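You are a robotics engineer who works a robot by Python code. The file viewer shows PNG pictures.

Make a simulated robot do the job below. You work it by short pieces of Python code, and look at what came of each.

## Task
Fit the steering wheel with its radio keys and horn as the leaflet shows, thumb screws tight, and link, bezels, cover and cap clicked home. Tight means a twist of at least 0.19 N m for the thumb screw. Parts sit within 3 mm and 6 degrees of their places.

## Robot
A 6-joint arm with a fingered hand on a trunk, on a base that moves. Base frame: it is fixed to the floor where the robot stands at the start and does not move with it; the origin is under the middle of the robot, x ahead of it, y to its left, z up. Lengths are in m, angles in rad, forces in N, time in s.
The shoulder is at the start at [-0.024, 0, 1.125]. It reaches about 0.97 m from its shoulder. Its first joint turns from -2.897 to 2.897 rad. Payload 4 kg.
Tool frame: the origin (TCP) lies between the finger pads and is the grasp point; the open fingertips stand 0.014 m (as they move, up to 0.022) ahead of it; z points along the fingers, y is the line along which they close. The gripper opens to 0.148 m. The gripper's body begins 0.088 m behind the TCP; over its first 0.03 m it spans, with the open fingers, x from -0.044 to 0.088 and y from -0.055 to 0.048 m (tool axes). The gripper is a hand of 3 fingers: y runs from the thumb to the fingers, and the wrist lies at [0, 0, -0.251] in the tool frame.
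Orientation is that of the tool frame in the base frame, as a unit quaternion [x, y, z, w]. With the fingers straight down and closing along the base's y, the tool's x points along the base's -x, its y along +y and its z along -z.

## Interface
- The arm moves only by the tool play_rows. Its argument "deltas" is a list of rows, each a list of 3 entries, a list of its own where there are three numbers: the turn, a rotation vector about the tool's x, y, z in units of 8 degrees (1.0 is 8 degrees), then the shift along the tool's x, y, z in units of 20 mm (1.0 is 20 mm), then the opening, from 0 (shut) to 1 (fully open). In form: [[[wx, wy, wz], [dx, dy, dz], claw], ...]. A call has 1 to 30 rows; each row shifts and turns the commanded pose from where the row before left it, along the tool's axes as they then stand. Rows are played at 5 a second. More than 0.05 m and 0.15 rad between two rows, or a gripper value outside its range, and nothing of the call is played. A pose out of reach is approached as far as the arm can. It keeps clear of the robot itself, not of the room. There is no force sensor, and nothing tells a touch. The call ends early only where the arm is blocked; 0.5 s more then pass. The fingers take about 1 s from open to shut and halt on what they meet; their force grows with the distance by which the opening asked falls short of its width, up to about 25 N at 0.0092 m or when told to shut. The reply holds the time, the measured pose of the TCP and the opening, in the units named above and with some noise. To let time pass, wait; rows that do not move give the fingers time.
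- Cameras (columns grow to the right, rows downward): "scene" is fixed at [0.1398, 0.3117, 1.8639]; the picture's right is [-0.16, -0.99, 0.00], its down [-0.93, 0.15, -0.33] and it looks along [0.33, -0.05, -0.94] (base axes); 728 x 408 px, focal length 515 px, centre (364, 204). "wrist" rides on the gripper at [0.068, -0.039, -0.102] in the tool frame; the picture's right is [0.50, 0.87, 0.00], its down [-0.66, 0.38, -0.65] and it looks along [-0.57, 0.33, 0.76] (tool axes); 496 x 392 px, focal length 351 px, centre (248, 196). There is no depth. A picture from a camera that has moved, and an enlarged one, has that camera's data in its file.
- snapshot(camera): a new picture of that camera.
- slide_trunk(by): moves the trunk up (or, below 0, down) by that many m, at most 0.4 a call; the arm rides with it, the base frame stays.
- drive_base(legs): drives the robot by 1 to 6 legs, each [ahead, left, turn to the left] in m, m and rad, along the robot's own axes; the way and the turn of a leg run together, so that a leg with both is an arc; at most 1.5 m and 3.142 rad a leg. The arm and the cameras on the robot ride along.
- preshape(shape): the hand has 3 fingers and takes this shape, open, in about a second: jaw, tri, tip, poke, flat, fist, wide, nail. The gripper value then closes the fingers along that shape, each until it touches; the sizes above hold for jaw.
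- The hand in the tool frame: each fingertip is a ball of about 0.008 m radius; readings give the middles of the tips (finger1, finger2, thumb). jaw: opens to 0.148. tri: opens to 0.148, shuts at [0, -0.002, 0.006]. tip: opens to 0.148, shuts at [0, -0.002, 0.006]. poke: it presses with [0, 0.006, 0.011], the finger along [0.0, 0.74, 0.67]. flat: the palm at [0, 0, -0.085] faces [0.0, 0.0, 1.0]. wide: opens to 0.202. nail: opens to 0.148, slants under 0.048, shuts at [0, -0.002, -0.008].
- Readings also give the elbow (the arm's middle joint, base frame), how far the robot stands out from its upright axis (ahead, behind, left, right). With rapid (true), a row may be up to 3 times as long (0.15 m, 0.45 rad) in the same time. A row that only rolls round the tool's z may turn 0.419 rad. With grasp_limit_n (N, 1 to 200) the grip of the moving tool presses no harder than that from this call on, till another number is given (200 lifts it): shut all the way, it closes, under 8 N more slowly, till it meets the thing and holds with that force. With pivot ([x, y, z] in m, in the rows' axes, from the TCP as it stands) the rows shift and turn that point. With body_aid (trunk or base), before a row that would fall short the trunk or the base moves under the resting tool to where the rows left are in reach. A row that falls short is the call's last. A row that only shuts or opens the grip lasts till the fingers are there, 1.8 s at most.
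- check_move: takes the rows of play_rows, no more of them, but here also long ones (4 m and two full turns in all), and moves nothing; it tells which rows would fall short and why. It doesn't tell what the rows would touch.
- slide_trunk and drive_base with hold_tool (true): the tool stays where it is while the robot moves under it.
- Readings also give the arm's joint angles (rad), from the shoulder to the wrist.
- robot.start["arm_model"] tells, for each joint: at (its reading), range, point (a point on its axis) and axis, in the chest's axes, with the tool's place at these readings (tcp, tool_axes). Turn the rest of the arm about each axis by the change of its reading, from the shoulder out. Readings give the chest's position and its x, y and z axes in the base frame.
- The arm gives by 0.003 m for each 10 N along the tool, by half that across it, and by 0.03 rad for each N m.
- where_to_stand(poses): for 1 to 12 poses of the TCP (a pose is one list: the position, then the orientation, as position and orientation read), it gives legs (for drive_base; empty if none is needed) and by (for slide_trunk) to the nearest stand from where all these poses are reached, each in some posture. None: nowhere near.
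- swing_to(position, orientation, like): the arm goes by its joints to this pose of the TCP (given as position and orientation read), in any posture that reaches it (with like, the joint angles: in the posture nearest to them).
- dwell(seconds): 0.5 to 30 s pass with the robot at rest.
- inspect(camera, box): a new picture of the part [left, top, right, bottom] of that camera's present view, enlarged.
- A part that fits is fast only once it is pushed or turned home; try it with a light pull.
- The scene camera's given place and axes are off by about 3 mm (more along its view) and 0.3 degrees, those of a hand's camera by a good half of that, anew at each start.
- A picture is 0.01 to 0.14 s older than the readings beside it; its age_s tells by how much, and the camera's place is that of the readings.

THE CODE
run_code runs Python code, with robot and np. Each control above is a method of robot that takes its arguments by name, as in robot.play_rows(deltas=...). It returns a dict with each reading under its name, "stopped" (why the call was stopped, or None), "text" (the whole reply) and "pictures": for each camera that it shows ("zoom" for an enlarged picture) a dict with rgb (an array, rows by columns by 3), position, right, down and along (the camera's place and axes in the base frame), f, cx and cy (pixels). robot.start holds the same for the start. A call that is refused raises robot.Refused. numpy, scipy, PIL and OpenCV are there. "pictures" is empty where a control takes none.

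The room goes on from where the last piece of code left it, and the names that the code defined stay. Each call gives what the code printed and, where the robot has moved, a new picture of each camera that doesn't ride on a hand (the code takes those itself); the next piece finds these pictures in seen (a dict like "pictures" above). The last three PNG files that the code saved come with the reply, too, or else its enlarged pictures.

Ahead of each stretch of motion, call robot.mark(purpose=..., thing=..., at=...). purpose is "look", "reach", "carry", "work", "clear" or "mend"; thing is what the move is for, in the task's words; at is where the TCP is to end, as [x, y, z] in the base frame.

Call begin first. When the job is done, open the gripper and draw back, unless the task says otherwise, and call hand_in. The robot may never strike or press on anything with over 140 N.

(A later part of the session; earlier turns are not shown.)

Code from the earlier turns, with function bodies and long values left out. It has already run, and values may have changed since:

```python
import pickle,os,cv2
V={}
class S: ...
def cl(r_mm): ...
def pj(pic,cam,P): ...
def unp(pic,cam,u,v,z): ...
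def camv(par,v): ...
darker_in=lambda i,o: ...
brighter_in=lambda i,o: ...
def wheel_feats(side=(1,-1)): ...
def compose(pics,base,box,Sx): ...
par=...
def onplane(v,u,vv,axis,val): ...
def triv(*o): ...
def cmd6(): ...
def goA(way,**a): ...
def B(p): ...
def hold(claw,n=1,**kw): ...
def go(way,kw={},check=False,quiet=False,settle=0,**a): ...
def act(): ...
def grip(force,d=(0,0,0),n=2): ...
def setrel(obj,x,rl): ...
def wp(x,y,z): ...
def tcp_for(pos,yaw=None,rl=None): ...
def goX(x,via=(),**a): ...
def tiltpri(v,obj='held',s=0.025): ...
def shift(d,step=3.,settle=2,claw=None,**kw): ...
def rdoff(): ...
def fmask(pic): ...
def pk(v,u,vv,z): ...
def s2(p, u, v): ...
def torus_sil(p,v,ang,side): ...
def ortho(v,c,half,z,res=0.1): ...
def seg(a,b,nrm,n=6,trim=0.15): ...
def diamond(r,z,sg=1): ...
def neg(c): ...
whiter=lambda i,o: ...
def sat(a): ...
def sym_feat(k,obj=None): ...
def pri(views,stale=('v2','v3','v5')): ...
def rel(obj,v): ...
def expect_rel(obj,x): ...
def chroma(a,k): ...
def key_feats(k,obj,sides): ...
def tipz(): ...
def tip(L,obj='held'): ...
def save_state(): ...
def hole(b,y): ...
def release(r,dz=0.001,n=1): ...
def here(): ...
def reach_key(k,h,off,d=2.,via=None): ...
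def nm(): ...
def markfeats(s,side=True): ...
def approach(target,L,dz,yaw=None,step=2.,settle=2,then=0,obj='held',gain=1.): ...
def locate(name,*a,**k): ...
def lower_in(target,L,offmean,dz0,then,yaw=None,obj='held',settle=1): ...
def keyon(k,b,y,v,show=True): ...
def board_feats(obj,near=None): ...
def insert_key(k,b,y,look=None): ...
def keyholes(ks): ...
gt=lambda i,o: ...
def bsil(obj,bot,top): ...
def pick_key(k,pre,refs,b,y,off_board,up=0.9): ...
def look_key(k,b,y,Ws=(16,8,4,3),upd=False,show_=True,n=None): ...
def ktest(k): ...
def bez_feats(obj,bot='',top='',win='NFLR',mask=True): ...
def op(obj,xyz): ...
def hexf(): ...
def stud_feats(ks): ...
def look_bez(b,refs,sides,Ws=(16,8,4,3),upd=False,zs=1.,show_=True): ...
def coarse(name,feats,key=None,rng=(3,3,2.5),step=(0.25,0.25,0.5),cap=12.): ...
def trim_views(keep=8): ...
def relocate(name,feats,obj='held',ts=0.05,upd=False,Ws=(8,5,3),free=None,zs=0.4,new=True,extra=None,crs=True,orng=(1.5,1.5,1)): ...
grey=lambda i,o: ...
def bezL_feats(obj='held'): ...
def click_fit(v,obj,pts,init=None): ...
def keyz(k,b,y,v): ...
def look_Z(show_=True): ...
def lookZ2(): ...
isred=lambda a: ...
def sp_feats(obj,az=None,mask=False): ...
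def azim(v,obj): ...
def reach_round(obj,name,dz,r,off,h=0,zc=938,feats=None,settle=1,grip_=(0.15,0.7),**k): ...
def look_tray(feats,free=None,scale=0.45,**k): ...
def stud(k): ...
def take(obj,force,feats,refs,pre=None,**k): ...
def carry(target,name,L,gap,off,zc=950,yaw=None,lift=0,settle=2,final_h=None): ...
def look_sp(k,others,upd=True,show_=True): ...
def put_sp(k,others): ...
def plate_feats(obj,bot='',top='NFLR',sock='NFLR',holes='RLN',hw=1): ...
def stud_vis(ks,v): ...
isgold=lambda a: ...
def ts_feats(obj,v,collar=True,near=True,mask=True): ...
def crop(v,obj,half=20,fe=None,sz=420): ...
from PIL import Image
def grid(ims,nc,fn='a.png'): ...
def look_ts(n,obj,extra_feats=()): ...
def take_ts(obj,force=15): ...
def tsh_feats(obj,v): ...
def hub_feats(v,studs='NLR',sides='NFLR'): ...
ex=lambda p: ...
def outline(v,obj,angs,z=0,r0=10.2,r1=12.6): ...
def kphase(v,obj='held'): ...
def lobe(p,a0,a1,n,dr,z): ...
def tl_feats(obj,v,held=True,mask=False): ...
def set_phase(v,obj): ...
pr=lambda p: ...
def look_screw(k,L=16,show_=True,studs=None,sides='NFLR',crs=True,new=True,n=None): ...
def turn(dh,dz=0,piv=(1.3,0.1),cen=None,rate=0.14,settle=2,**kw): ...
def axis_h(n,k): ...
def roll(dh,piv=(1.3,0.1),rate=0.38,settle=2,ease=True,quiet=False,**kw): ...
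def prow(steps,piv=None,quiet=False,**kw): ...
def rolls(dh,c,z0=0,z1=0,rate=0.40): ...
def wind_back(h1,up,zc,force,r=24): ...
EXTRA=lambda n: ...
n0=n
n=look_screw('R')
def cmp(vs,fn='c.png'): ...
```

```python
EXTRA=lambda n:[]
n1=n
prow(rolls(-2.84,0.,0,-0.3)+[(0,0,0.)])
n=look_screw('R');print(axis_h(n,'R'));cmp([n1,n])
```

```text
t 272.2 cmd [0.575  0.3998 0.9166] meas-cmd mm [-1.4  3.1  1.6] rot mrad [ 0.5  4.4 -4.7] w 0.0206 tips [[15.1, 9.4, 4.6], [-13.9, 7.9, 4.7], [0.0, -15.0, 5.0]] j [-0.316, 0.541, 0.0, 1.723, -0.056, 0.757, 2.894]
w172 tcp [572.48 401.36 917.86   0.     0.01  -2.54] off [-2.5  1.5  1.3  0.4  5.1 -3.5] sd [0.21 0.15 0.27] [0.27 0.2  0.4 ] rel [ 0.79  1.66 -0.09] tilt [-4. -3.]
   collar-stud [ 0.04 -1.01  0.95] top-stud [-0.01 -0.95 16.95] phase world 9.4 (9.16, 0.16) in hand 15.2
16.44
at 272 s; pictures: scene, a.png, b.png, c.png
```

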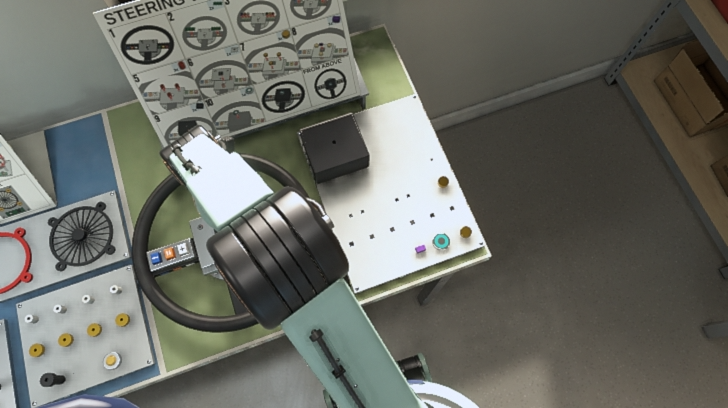

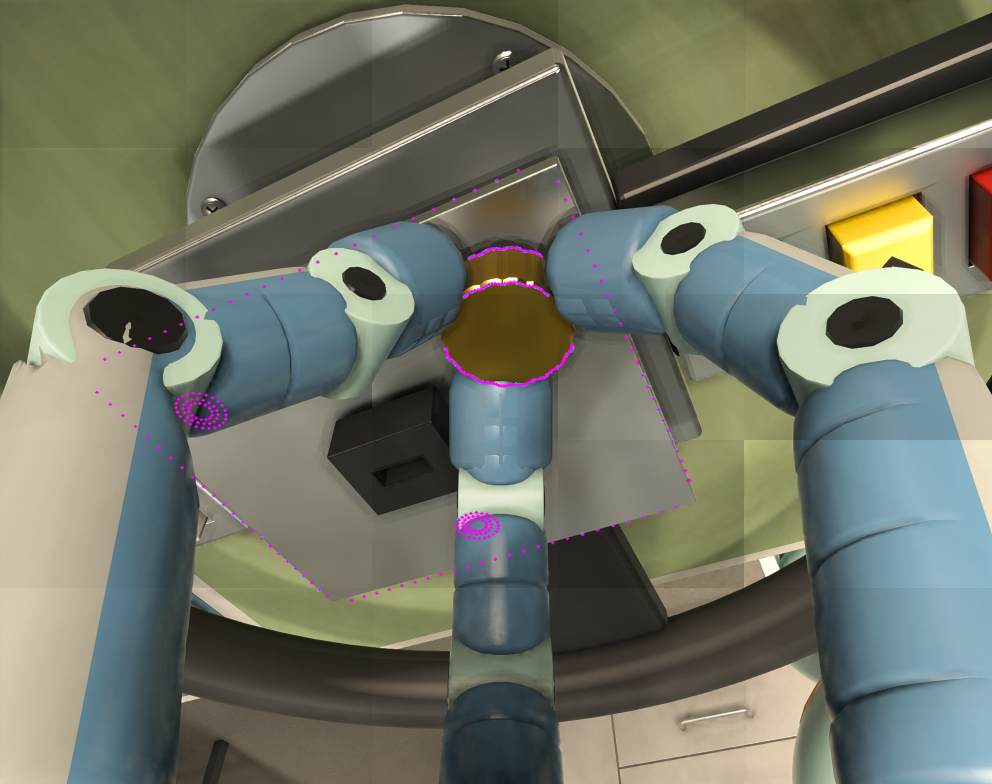

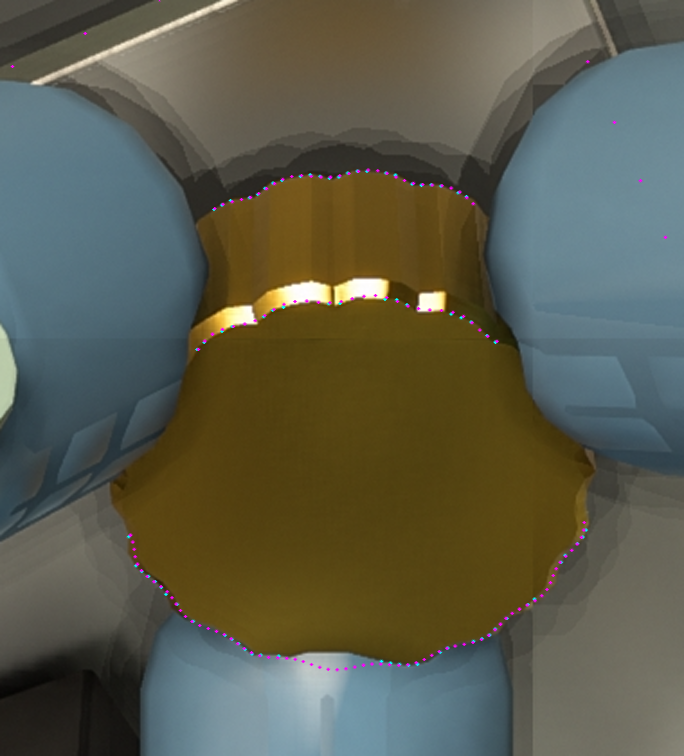

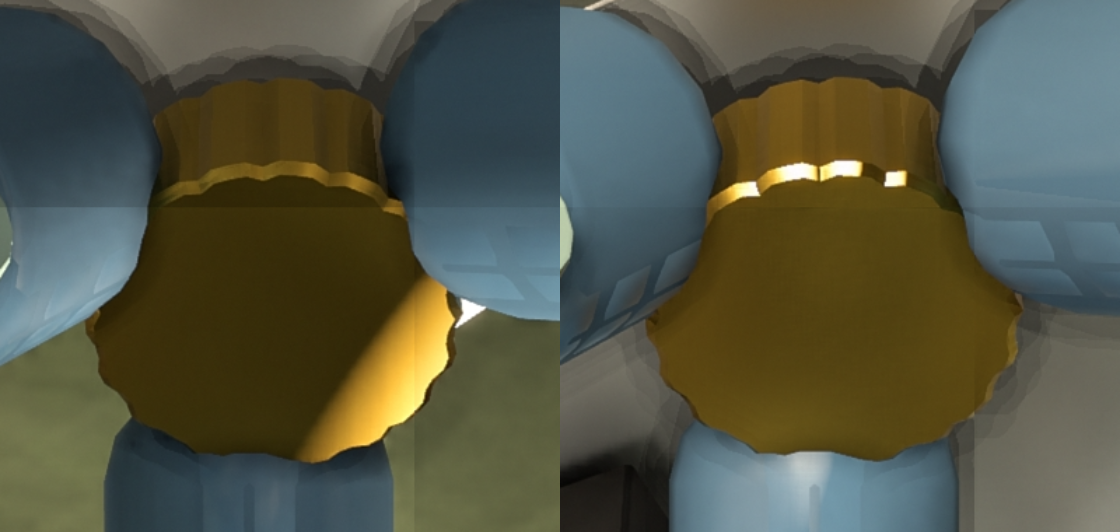

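```python
wind_back(3.18,5,916.4,25)
n=look_screw('R',show_=False);print(axis_h(n,'R'));n0=n
prow(rolls(-2.25,0.,0,-0.2,rate=0.3)+[(0,0,0.)]*2)
n=look_screw('R');print(axis_h(n,'R'))
cmp([n0,n])
```

```text
t 277.9 cmd [0.5753 0.3992 0.9164] meas-cmd mm [-0.4  2.1  3.2] rot mrad [-3.7  7.4 -1. ] w 0.0206 tips [[15.1, 9.1, 4.1], [-14.7, 8.1, 5.5], [-0.2, -16.1, 4.8]] j [-0.314, 0.541, 0.0, 1.723, -0.061, 0.759, -2.827]
w173 tcp [573.86 401.39 918.55  -0.     0.01  -3.1 ] off [   -1.5     2.2     2.2    -2.1     5.4 -6283.1] sd [0.12 0.19 0.21] [0.18 0.26 0.37] rel [ 0.91  0.61 -0.61] tilt [-11.  -3.]
   collar-stud [0.24 0.08 1.13] top-stud [ 0.19  0.25 17.13] phase world 10.8 (11.57, 0.06) in hand 8.6
17.26
t 280.3 cmd [0.5736 0.3979 0.9162] meas-cmd mm [-0.9  1.2  2.2] rot mrad [-1.8  0.8  1.1] w 0.0202 tips [[15.2, 7.7, 5.6], [-14.7, 8.1, 5.5], [-0.2, -16.1, 4.8]] j [-0.312, 0.536, 0.0, 1.735, -0.059, 0.747, -0.581]
w174 tcp [573.45 399.52 917.91  -0.    -0.     0.93] off [-0.1  1.6  1.7 -1.3 -0.5  1.3] sd [0.25 0.11 0.2 ] [0.36 0.15 0.46] rel [ 0.8   1.03 -0.24] tilt [-2.  4.]
   collar-stud [0.27 0.25 0.85] top-stud [ 0.33  0.28 16.85] phase world 4.8 (3.27, 0.11) in hand 11.4
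17.25
at 280 s; pictures: scene, a.png, b.png, c.png
```

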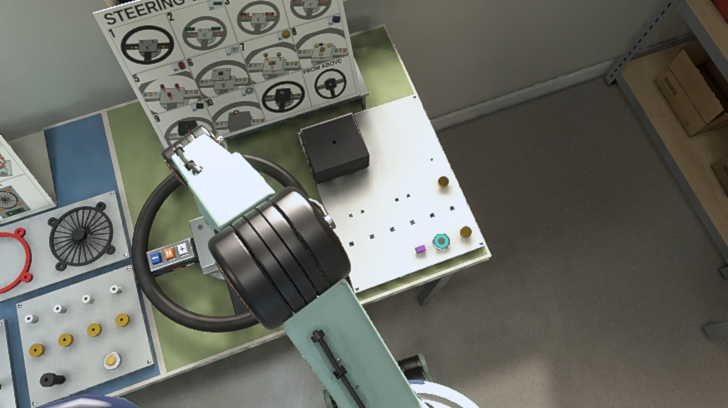

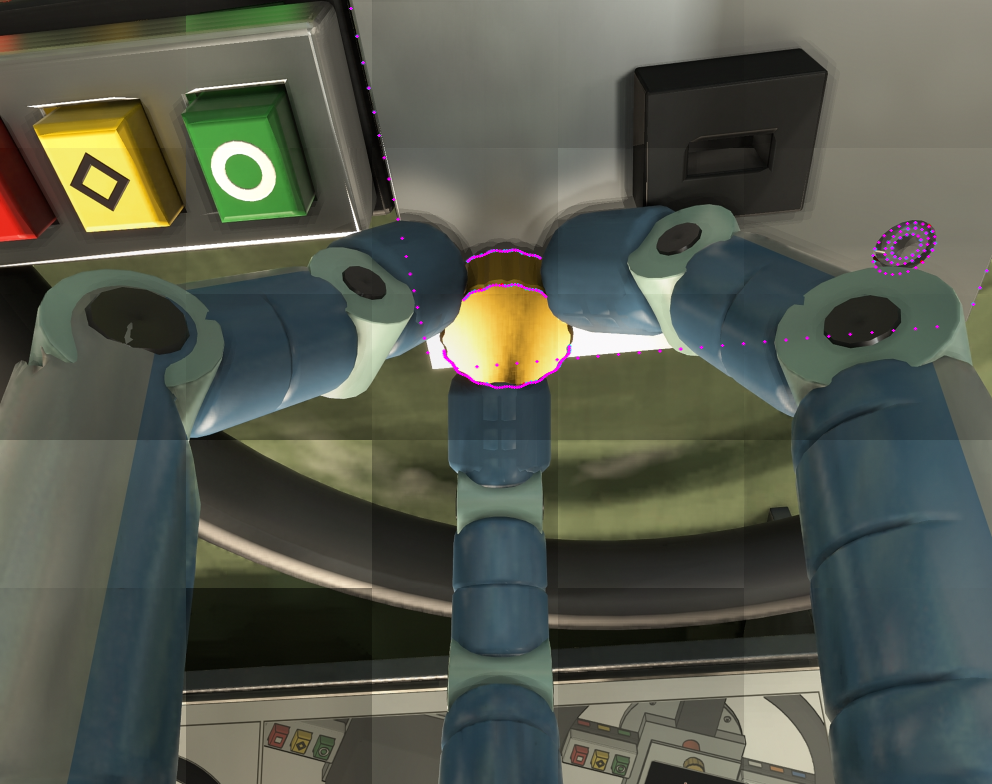

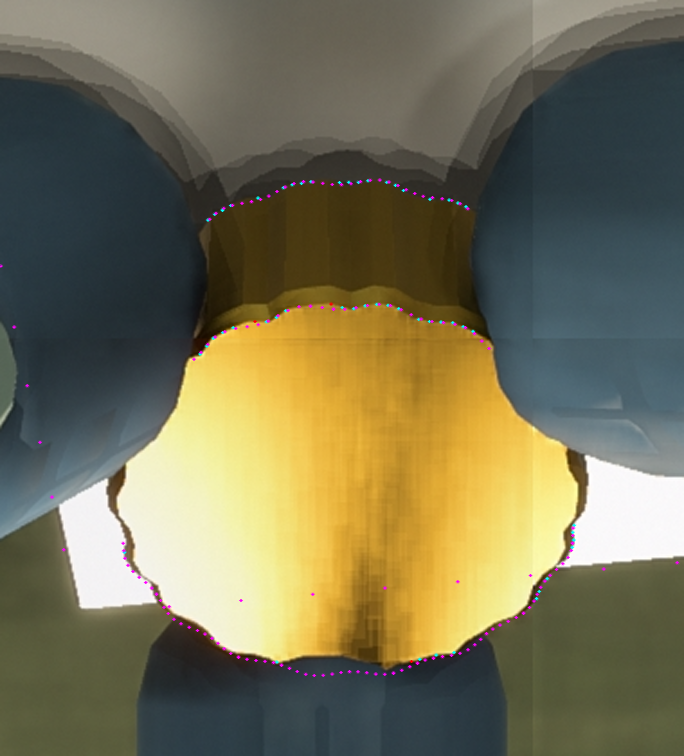

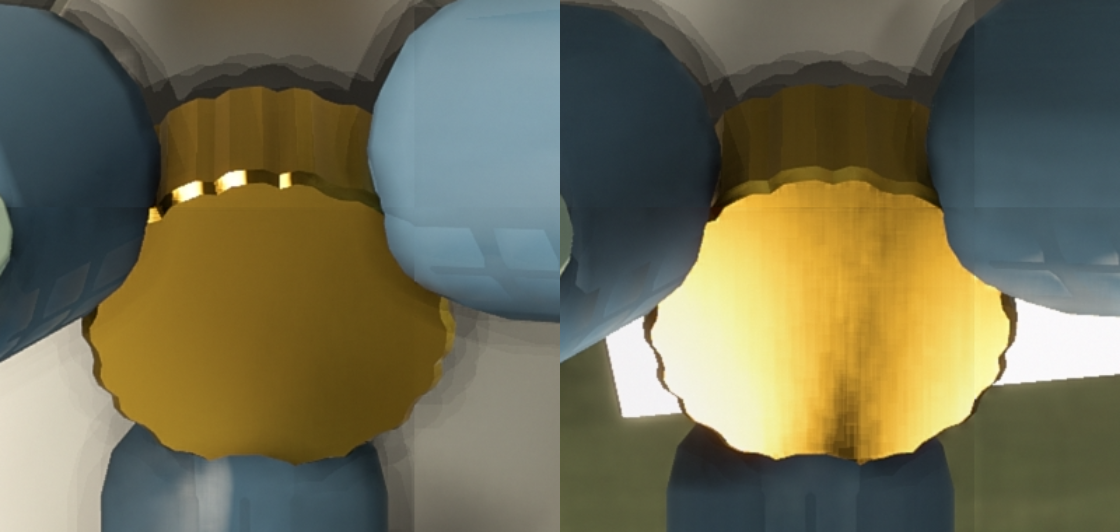

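```python
n1=n
prow(rolls(-1.55,0.,0,0,rate=0.27)+[(0,0,0.)]*2)
n=look_screw('R');print(axis_h(n,'R'))
cmp([n1,n])
```

```text
t 283.0 cmd [0.573  0.3995 0.9162] meas-cmd mm [-2.4  1.8  1.4] rot mrad [-6.3 -0.4  2.8] w 0.0201 tips [[15.3, 8.3, 5.3], [-14.7, 8.1, 5.5], [-0.2, -16.1, 4.8]] j [-0.319, 0.538, 0.0, 1.733, -0.066, 0.749, 0.976]
w175 tcp [571.81 400.54 918.28  -0.01  -0.    -0.62] off [-1.2  1.   2.1 -5.1 -0.5  3.8] sd [0.11 0.14 0.18] [0.16 0.26 0.37] rel [ 0.96  0.64 -0.5 ] tilt [ 8. -3.]
   collar-stud [0.23 0.13 0.96] top-stud [ 0.18  0.01 16.96] phase world 12.8 (13.06, 0.08) in hand 8.1
16.93
at 283 s; pictures: scene, a.png, b.png, c.png
```

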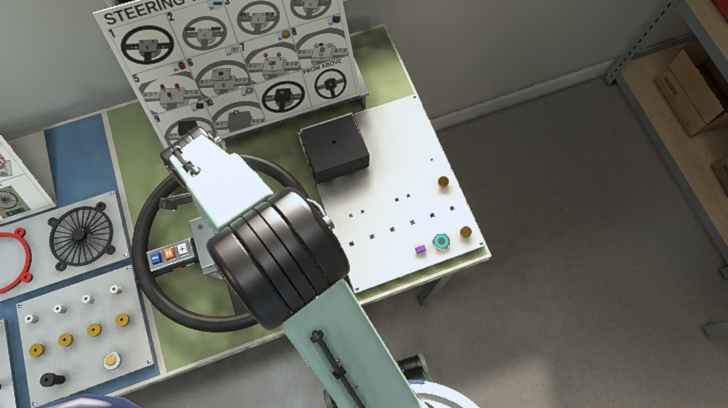

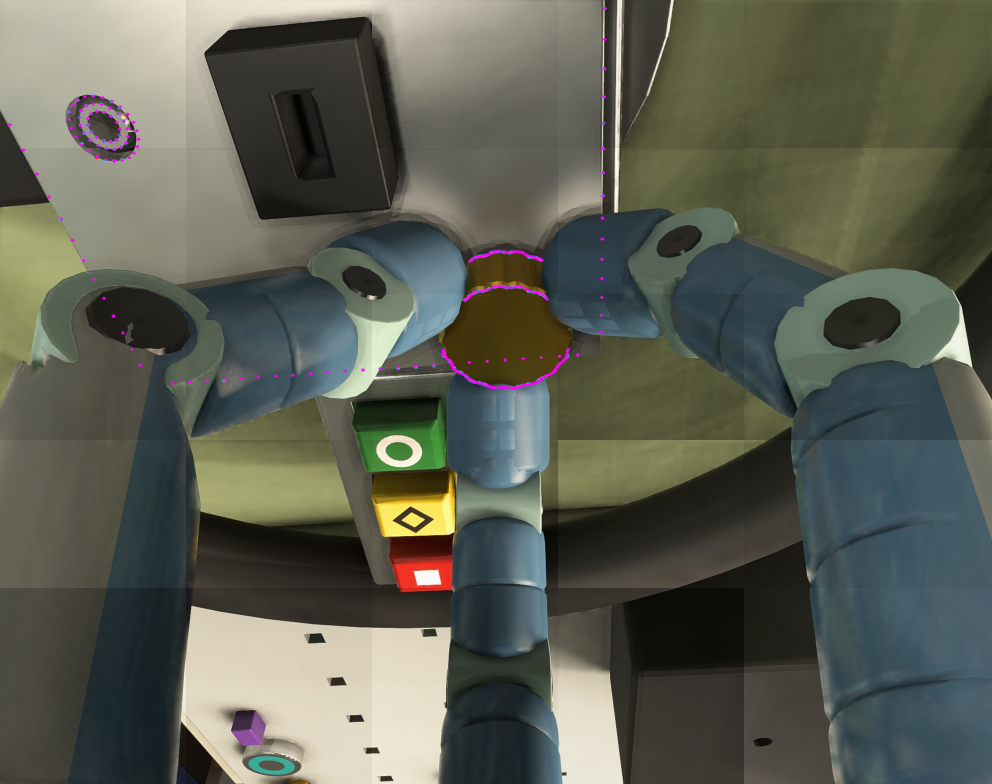

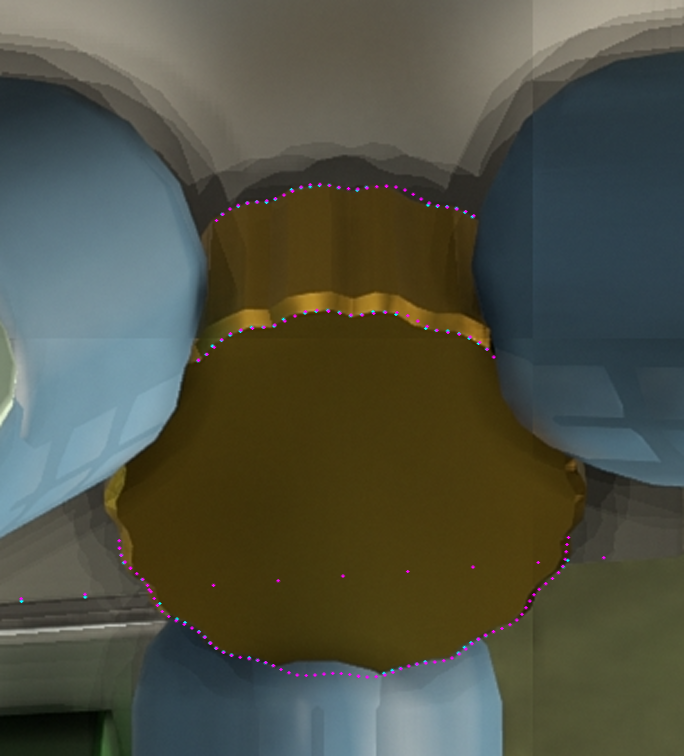

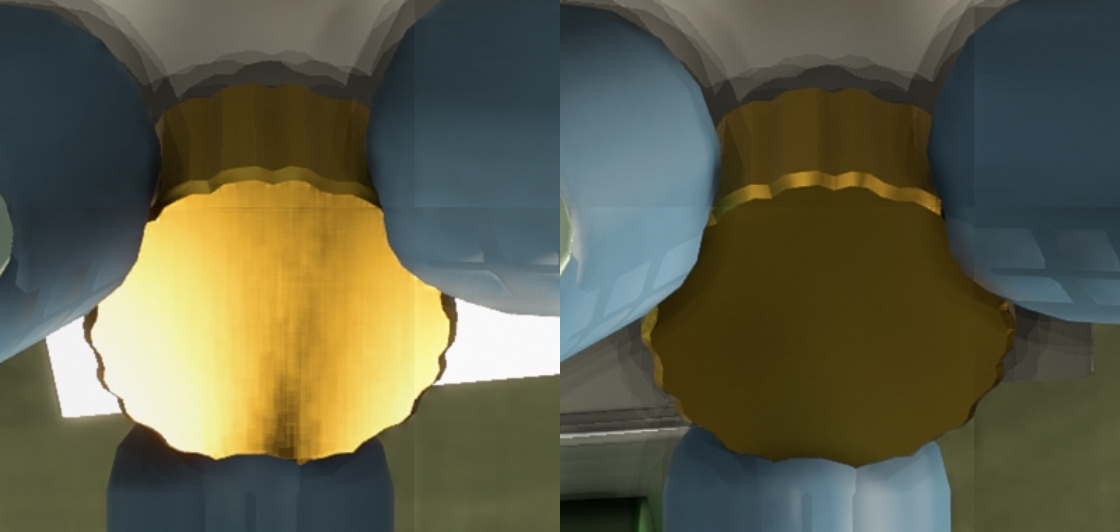

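```python
n1=n
prow(rolls(-1.92,0.,0,-0.2,rate=0.28)+[(0,0,0.)]*2)
n=look_screw('R');print(axis_h(n,'R'))
cmp([n1,n])
```

```text
t 285.2 cmd [0.575  0.3998 0.916 ] meas-cmd mm [-1.3  3.   0.8] rot mrad [ 1.7 -1.1  6.1] w 0.0205 tips [[15.3, 8.3, 5.3], [-14.7, 8.1, 5.5], [-0.3, -15.1, 4.9]] j [-0.314, 0.541, 0.0, 1.726, -0.054, 0.749, 2.882]
w176 tcp [572.46 402.28 916.84   0.    -0.    -2.53] off [-2.6  2.5  0.8  2.8 -0.1  5.4] sd [0.22 0.1  0.28] [0.29 0.18 0.42] rel [ 1.23  0.45 -0.44] tilt [ 3. -8.]
   collar-stud [-0.93  0.76 -0.43] top-stud [-1.06  0.72 15.57] phase world 4.0 (6.67, 0.2) in hand 9.2
17.26
at 285 s; pictures: scene, a.png, b.png, c.png
```

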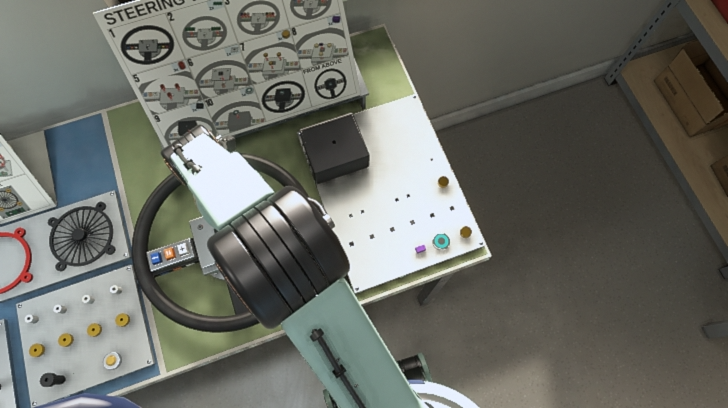

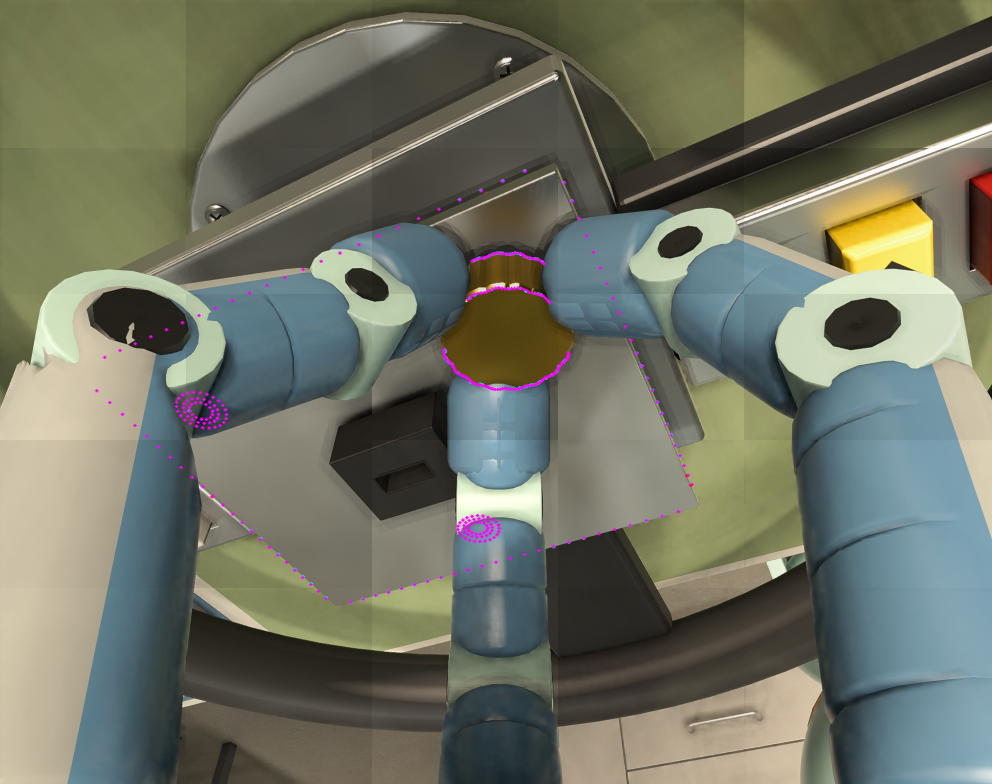

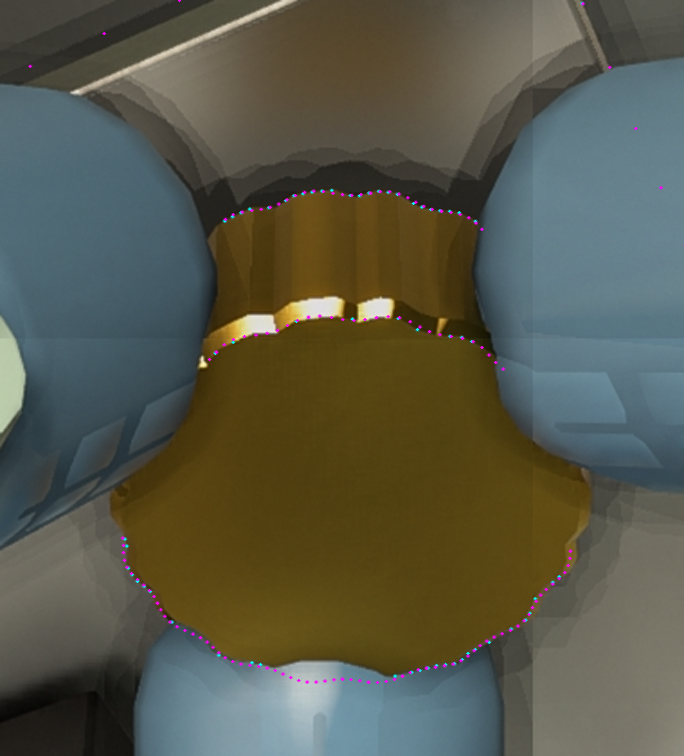

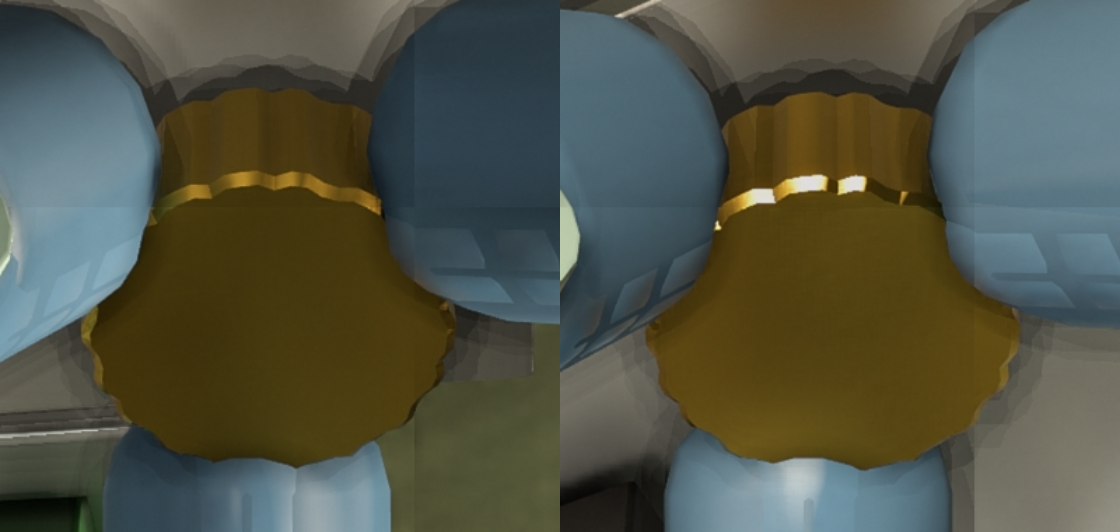

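```python
wind_back(2.2,5.5,915.8,25)
n=look_screw('R',show_=False);print(axis_h(n,'R'));n0=n
prow(rolls(-2.6,0.,0,-0.2,rate=0.3)+[(0,0,0.)]*2)
n=look_screw('R');print(axis_h(n,'R'))
cmp([n0,n])
```

```text
t 290.7 cmd [0.575  0.3981 0.9158] meas-cmd mm [-1.2  1.7  1.5] rot mrad [-0.  -0.   1.8] w 0.0201 tips [[15.0, 8.9, 5.7], [-14.4, 7.7, 4.9], [-0.4, -15.9, 4.6]] j [-0.312, 0.541, 0.0, 1.73, -0.061, 0.745, -1.852]
w177 tcp [575.3  398.59 917.18   0.     0.     2.2 ] off [0.3 0.5 1.4 1.1 0.9 1.3] sd [0.17 0.16 0.26] [0.22 0.25 0.4 ] rel [1.63 0.72 0.48] tilt [1. 0.]
   collar-stud [ 0.98 -0.99  0.84] top-stud [ 0.99 -1.01 16.84] phase world 5.7 (3.43, 0.14) in hand 19.6
16.09
t 293.1 cmd [0.573  0.3993 0.9156] meas-cmd mm [-2.7  1.9 -0.2] rot mrad [ 2.7 -0.8 -4.9] w 0.0201 tips [[16.2, 9.2, 5.1], [-14.8, 8.9, 5.4], [-0.4, -15.9, 4.6]] j [-0.316, 0.538, 0.0, 1.74, -0.059, 0.738, 0.757]
w178 tcp [571.   399.9  915.99   0.    -0.    -0.41] off [-2.   0.6  0.4  1.8 -1.1 -5.2] sd [0.12 0.14 0.18] [0.18 0.25 0.37] rel [1.74 0.83 0.49] tilt [ 2. -0.]
   collar-stud [ 0.16 -0.49 -0.35] top-stud [ 0.16 -0.53 15.65] phase world 18.8 (16.92, 0.13) in hand 2.0
16.38
at 293 s; pictures: scene, a.png, b.png, c.png
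```

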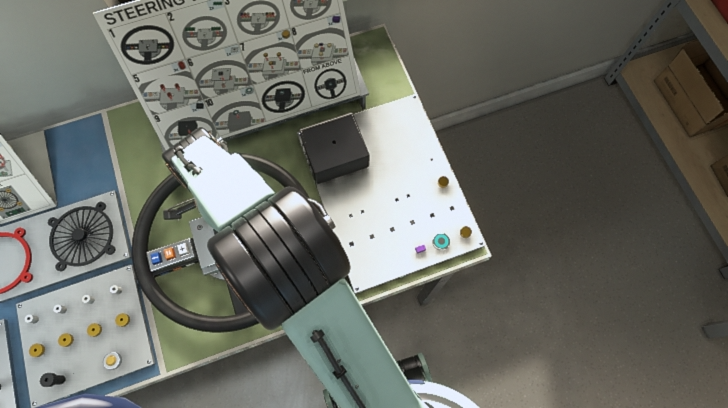

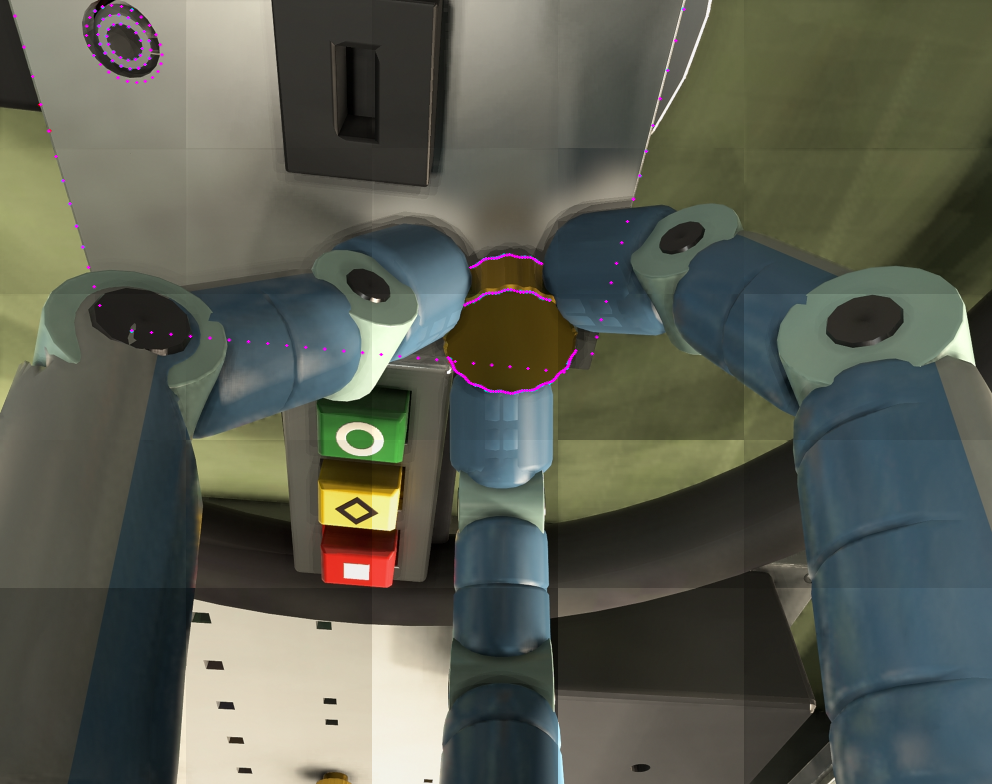

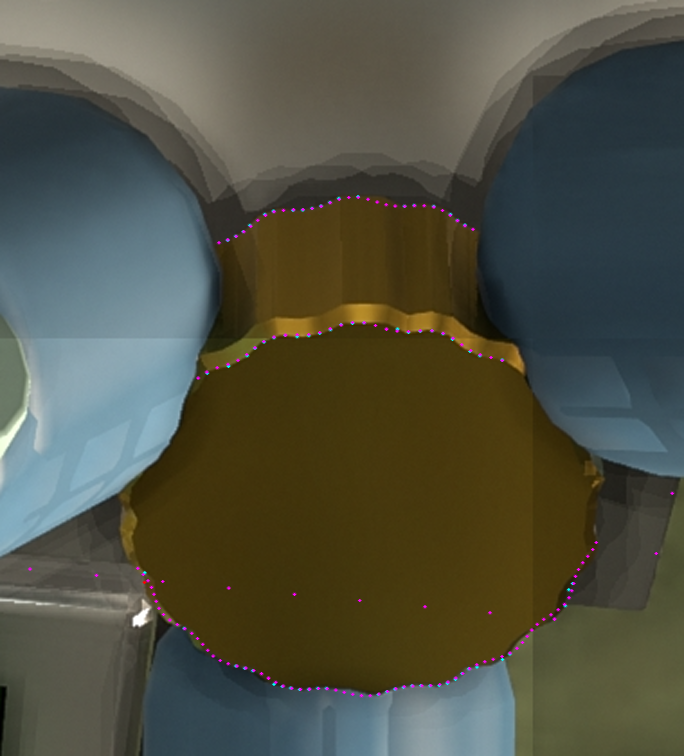

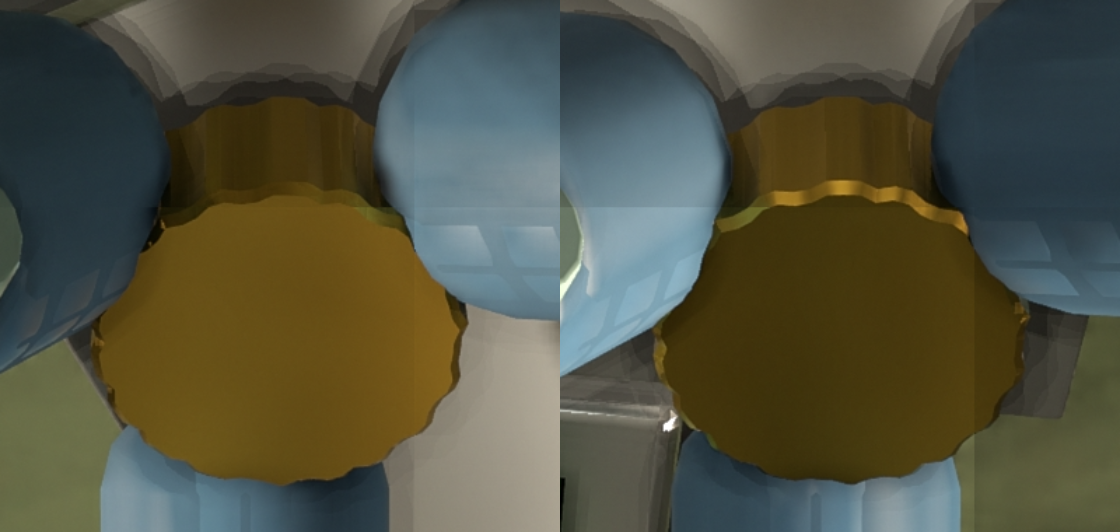

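```python
n1=n
prow(rolls(-2.1,0.,0,-0.2,rate=0.27)+[(0,0,0.)]*2)
n=look_screw('R');print(axis_h(n,'R'))
cmp([n1,n])
```

```text
t 295.8 cmd [0.575  0.3999 0.9154] meas-cmd mm [-0.5  2.7  0.8] rot mrad [ 4.5 -0.4  2.8] w 0.0201 tips [[17.1, 5.7, 5.0], [-12.0, 11.7, 5.1], [0.0, -14.2, 5.2]] j [-0.318, 0.543, 0.0, 1.728, -0.058, 0.744, 2.848]
w179 tcp [572.25 402.62 915.33   0.    -0.    -2.5 ] off [-2.7  2.8 -0.1  1.4 -0.1  3.9] sd [0.15 0.14 0.26] [0.24 0.19 0.4 ] rel [2.   1.68 0.53] tilt [ 4. -4.]
   collar-stud [-1.05 -0.35 -0.96] top-stud [-1.1  -0.42 15.04] phase world 16.7 (15.22, 0.12) in hand 19.7
16.22
at 296 s; pictures: scene, a.png, b.png, c.png
```

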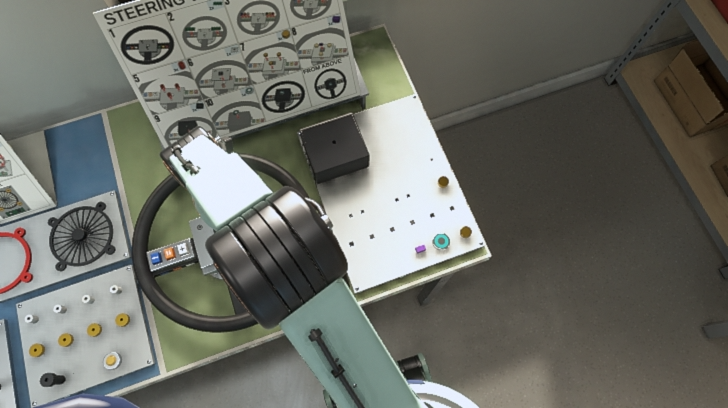

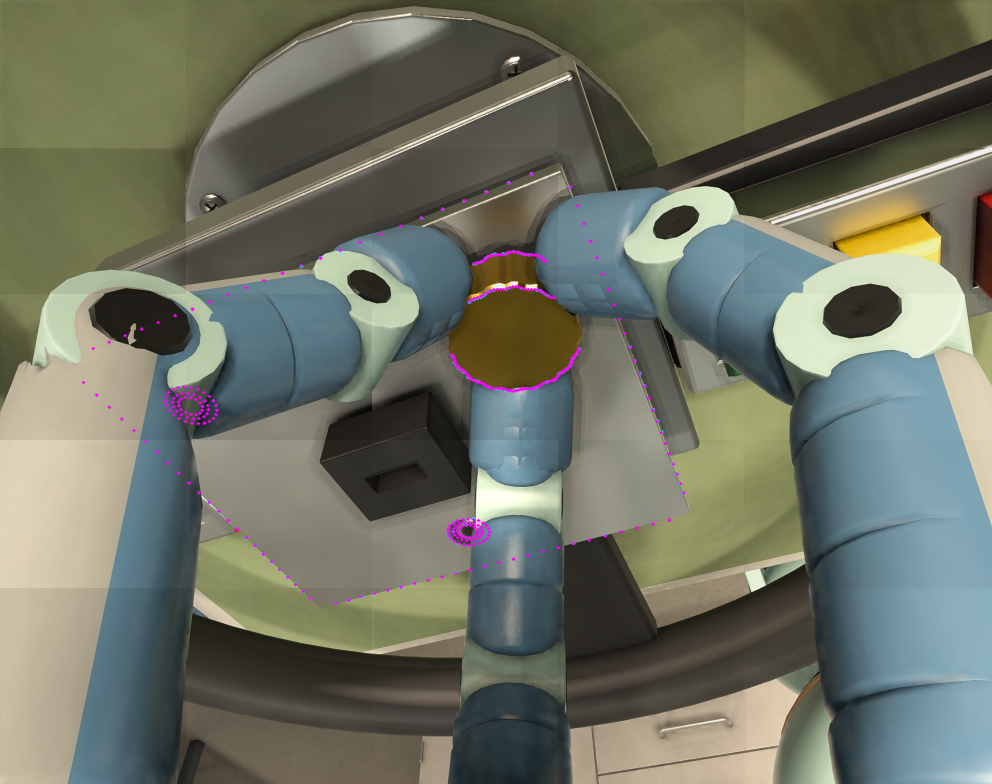

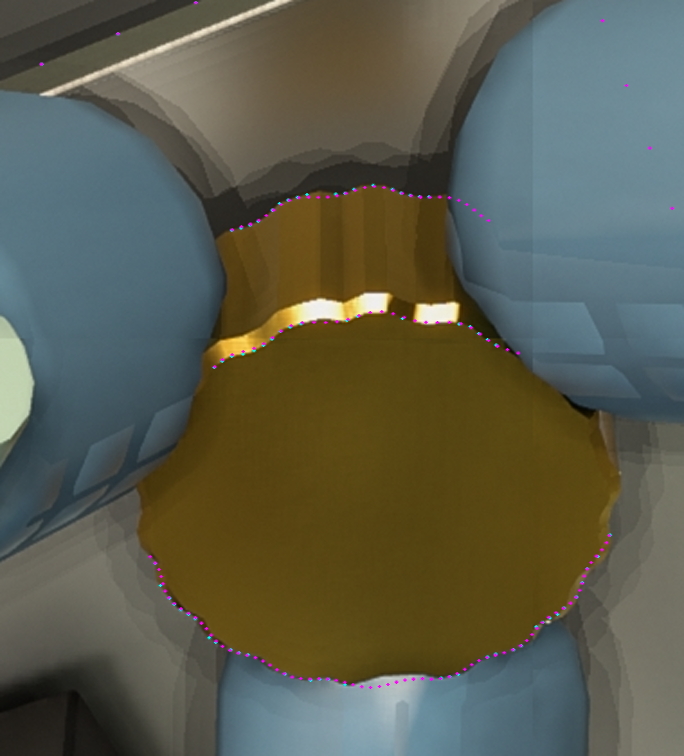

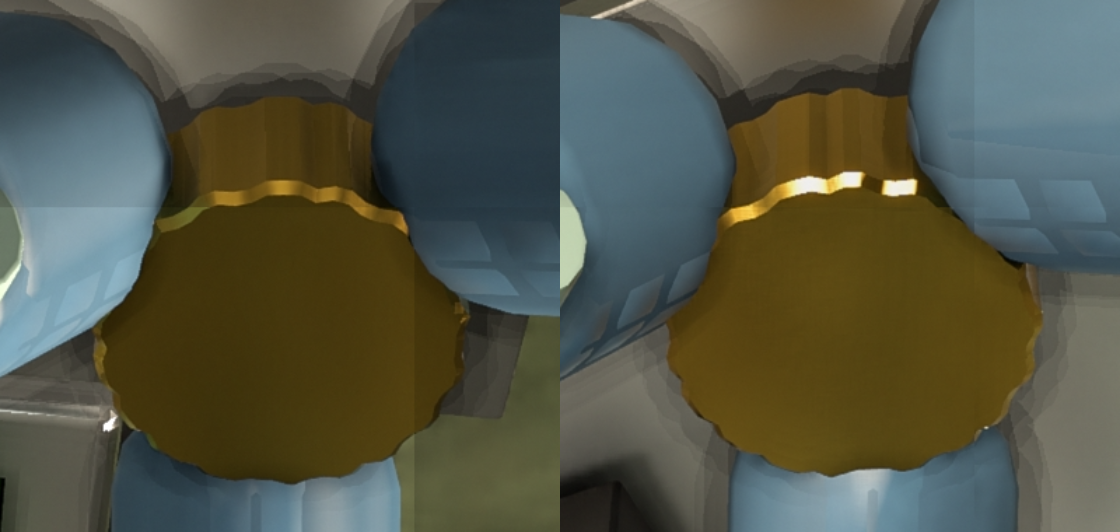

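```python
from scipy.optimize import least_squares
def relmotion(v1,v2,zmap=None,dbg=None):
    """small motion of the hand from view v1 to v2 by tracked corners; returns d(x,y,z) mm and rotation mrad in the table frame"""
    g=lambda v:cv2.createCLAHE(2.0,(8,8)).apply(cv2.cvtColor(V[v]['rgb'],cv2.COLOR_RGB2GRAY))
    a,b=g(v1),g(v2);H,W=a.shape
    m=(cv2.resize(cv2.dilate((fmask(V[v1])>0).astype(np.uint8),np.ones((13,13))),(W,H))==0).astype(np.uint8)
    for x in range(0,W,372): m[:,max(0,x-18):x+18]=0
    for y in range(0,H,294): m[max(0,y-18):y+18]=0
    m[400:800,820:1220]=0
    p=cv2.goodFeaturesToTrack(a,400,0.03,20,mask=m,blockSize=9)
    q,st,_=cv2.calcOpticalFlowPyrLK(a,b,p,None,winSize=(31,31),maxLevel=4);p2,_,_=cv2.calcOpticalFlowPyrLK(b,a,q,None,winSize=(31,31),maxLevel=4)
    ok=(st[:,0]==1)&(np.linalg.norm(p2-p,axis=2)[:,0]<0.3);p=p[ok,0]+0.5;q=q[ok,0]+0.5
    c=camv(par,v1);X=[]
    for u,w in p:
        P=unp(V[v1],c,u,w,901.3);d=P-par['wheel'][:3]
        if abs(d[0])<51 and abs(d[1])<57: X.append(P);continue
        P=unp(V[v1],c,u,w,893);d=P-par['wheel'][:3]
        if abs(d[0])<22 and abs(d[1])<150: X.append(P);continue
        P=unp(V[v1],c,u,w,875);d=P-par['wheel'][:3]
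        if (abs(d[0])<58 and abs(d[1])<63) or 150<np.hypot(d[0],d[1])<190: X.append(P);continue
        X.append(unp(V[v1],c,u,w,825))
    X=np.array(X);ok=np.isfinite(X).all(1)&(np.linalg.norm(X-c[0],axis=1)<1500)&((X-c[0])@c[1][:,2]>0);X=X[ok];q=q[ok];p=p[ok]
    tmp=dict(par)
    def f(x):
        tmp[v1]=par[v1]+x*[1,1,1,1e-3,1e-3,1e-3];return (pj(V[v2],camv(tmp,v1),X)-q).ravel()
    r=least_squares(f,np.zeros(6),loss='cauchy',f_scale=0.5)
    return r.x.round(2),len(X),round(float(np.median(np.abs(r.fun))),2)
n1=n
prow([(-0.03,0,0.)]*5+[(0,0,0.)],grasp_limit_n=200)
n=look_screw('R');cmp([n1,n]);print(relmotion(n1,n))
```

```text
t 297.5 cmd [0.5751 0.3997 0.9154] meas-cmd mm [-1.1  1.1  1.7] rot mrad [ 2.8  0.4 15.8] w 0.0204 tips [[13.7, 10.4, 5.0], [-14.0, 11.3, 4.9], [-0.5, -15.2, 5.5]] j [-0.312, 0.543, 0.0, 1.73, -0.052, 0.744, 2.979]
w180 tcp [573.84 399.77 916.52   0.     0.    -2.64] off [-1.3  0.1  1.1  3.2  1.1 14.8] sd [0.19 0.13 0.23] [0.26 0.19 0.37] rel [1.06 0.02 0.4 ] tilt [ 2. -5.]
   collar-stud [ 0.23 -1.22  0.09] top-stud [ 0.15 -1.25 16.09] phase world 10.8 (9.71, 0.1) in hand 1.8
(array([-0.83, -0.04, -0.43, -1.12,  3.08, -2.38]), 19, 1.36)
at 297 s; pictures: scene, a.png, b.png, c.png
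```

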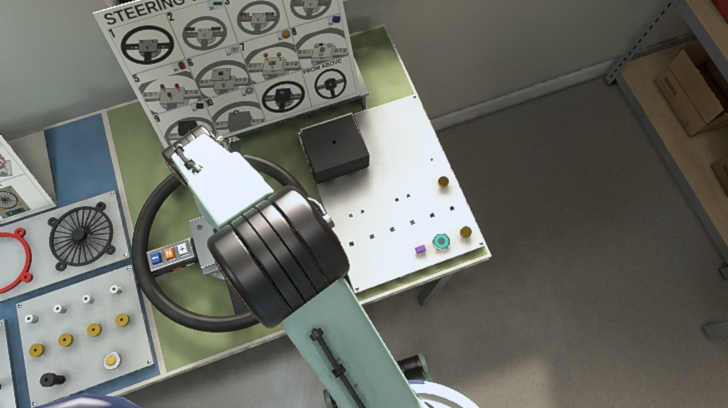

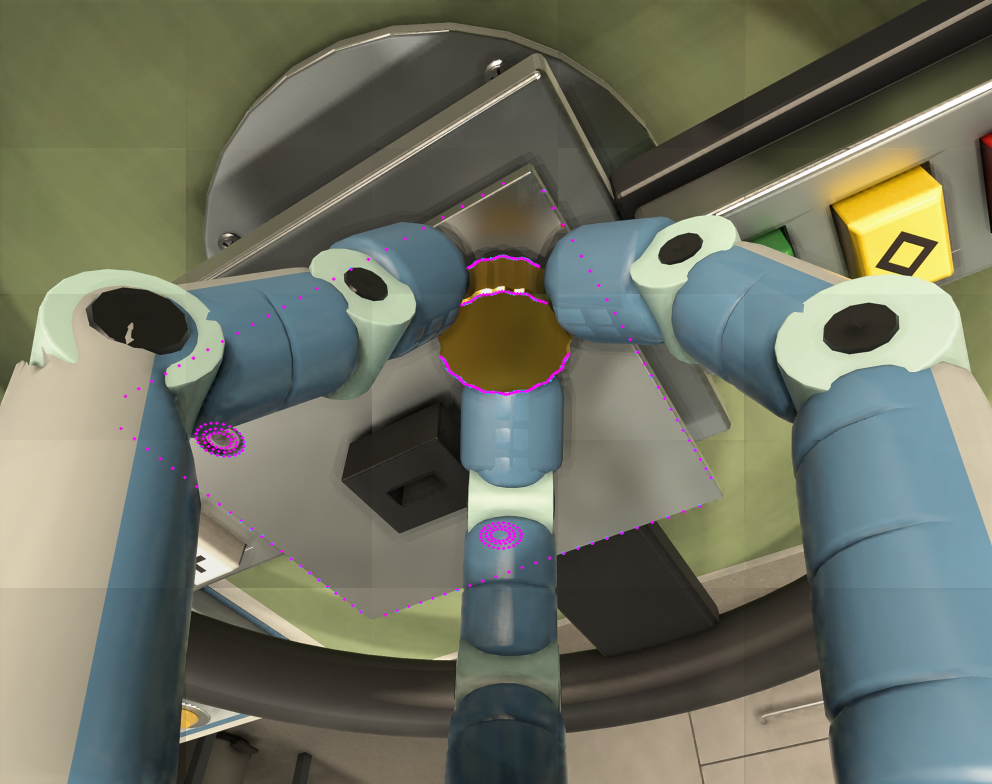

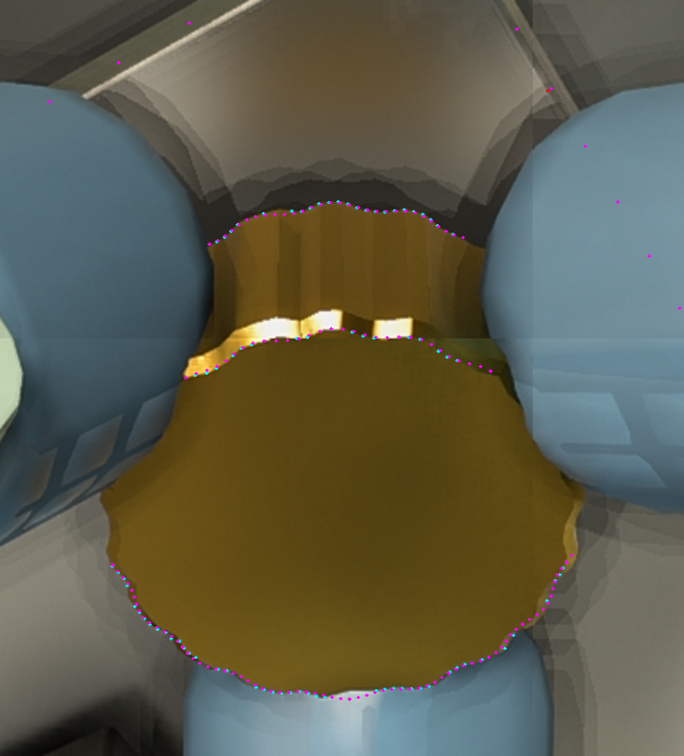

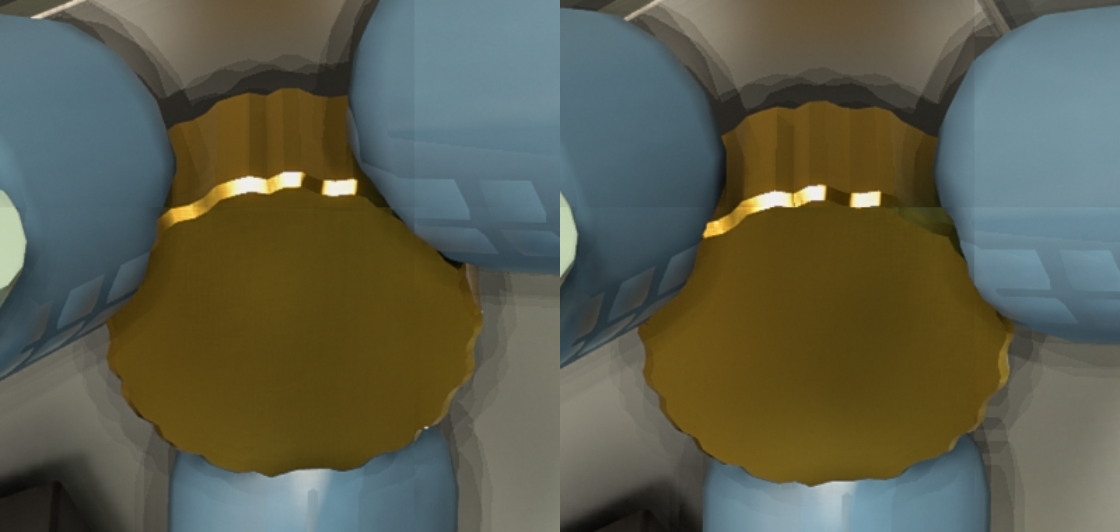

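```python
n1=n
prow([(0,0,cl(23.5)),(0,0,cl(23.5))])
def look_free(k,show_=True):
    """the knob on its stud, fingers not necessarily on it"""
    S.rel=expect_rel('held',act_guess());return look_screw(k,show_=show_)
n=look_screw('R');cmp([n1,n]);print(relmotion(n1,n))
```

```text
t 298.8 cmd [0.5751 0.3997 0.9154] meas-cmd mm [-1.4  1.   1.8] rot mrad [ 4.4 -0.8  2.4] w 0.0293 tips [[19.7, 11.9, 6.2], [-20.1, 12.0, 5.9], [0.2, -22.9, 6.7]] j [-0.312, 0.541, 0.0, 1.73, -0.054, 0.744, 2.993]
w181 tcp [573.39 399.64 916.53   0.     0.    -2.65] off [-1.7 -0.1  1.1  3.7  1.   1.4] sd [0.19 0.12 0.21] [0.26 0.18 0.35] rel [0.69 0.11 0.44] tilt [ 3. -3.]
   collar-stud [ 0.12 -1.23  0.15] top-stud [ 0.07 -1.27 16.15] phase world 10.6 (11.11, 0.15) in hand 2.4
(array([ -0.36,  -0.02,   0.12,  -0.85,  -0.34, -11.77]), 50, 0.96)
at 299 s; pictures: scene, a.png, b.png, c.png
```

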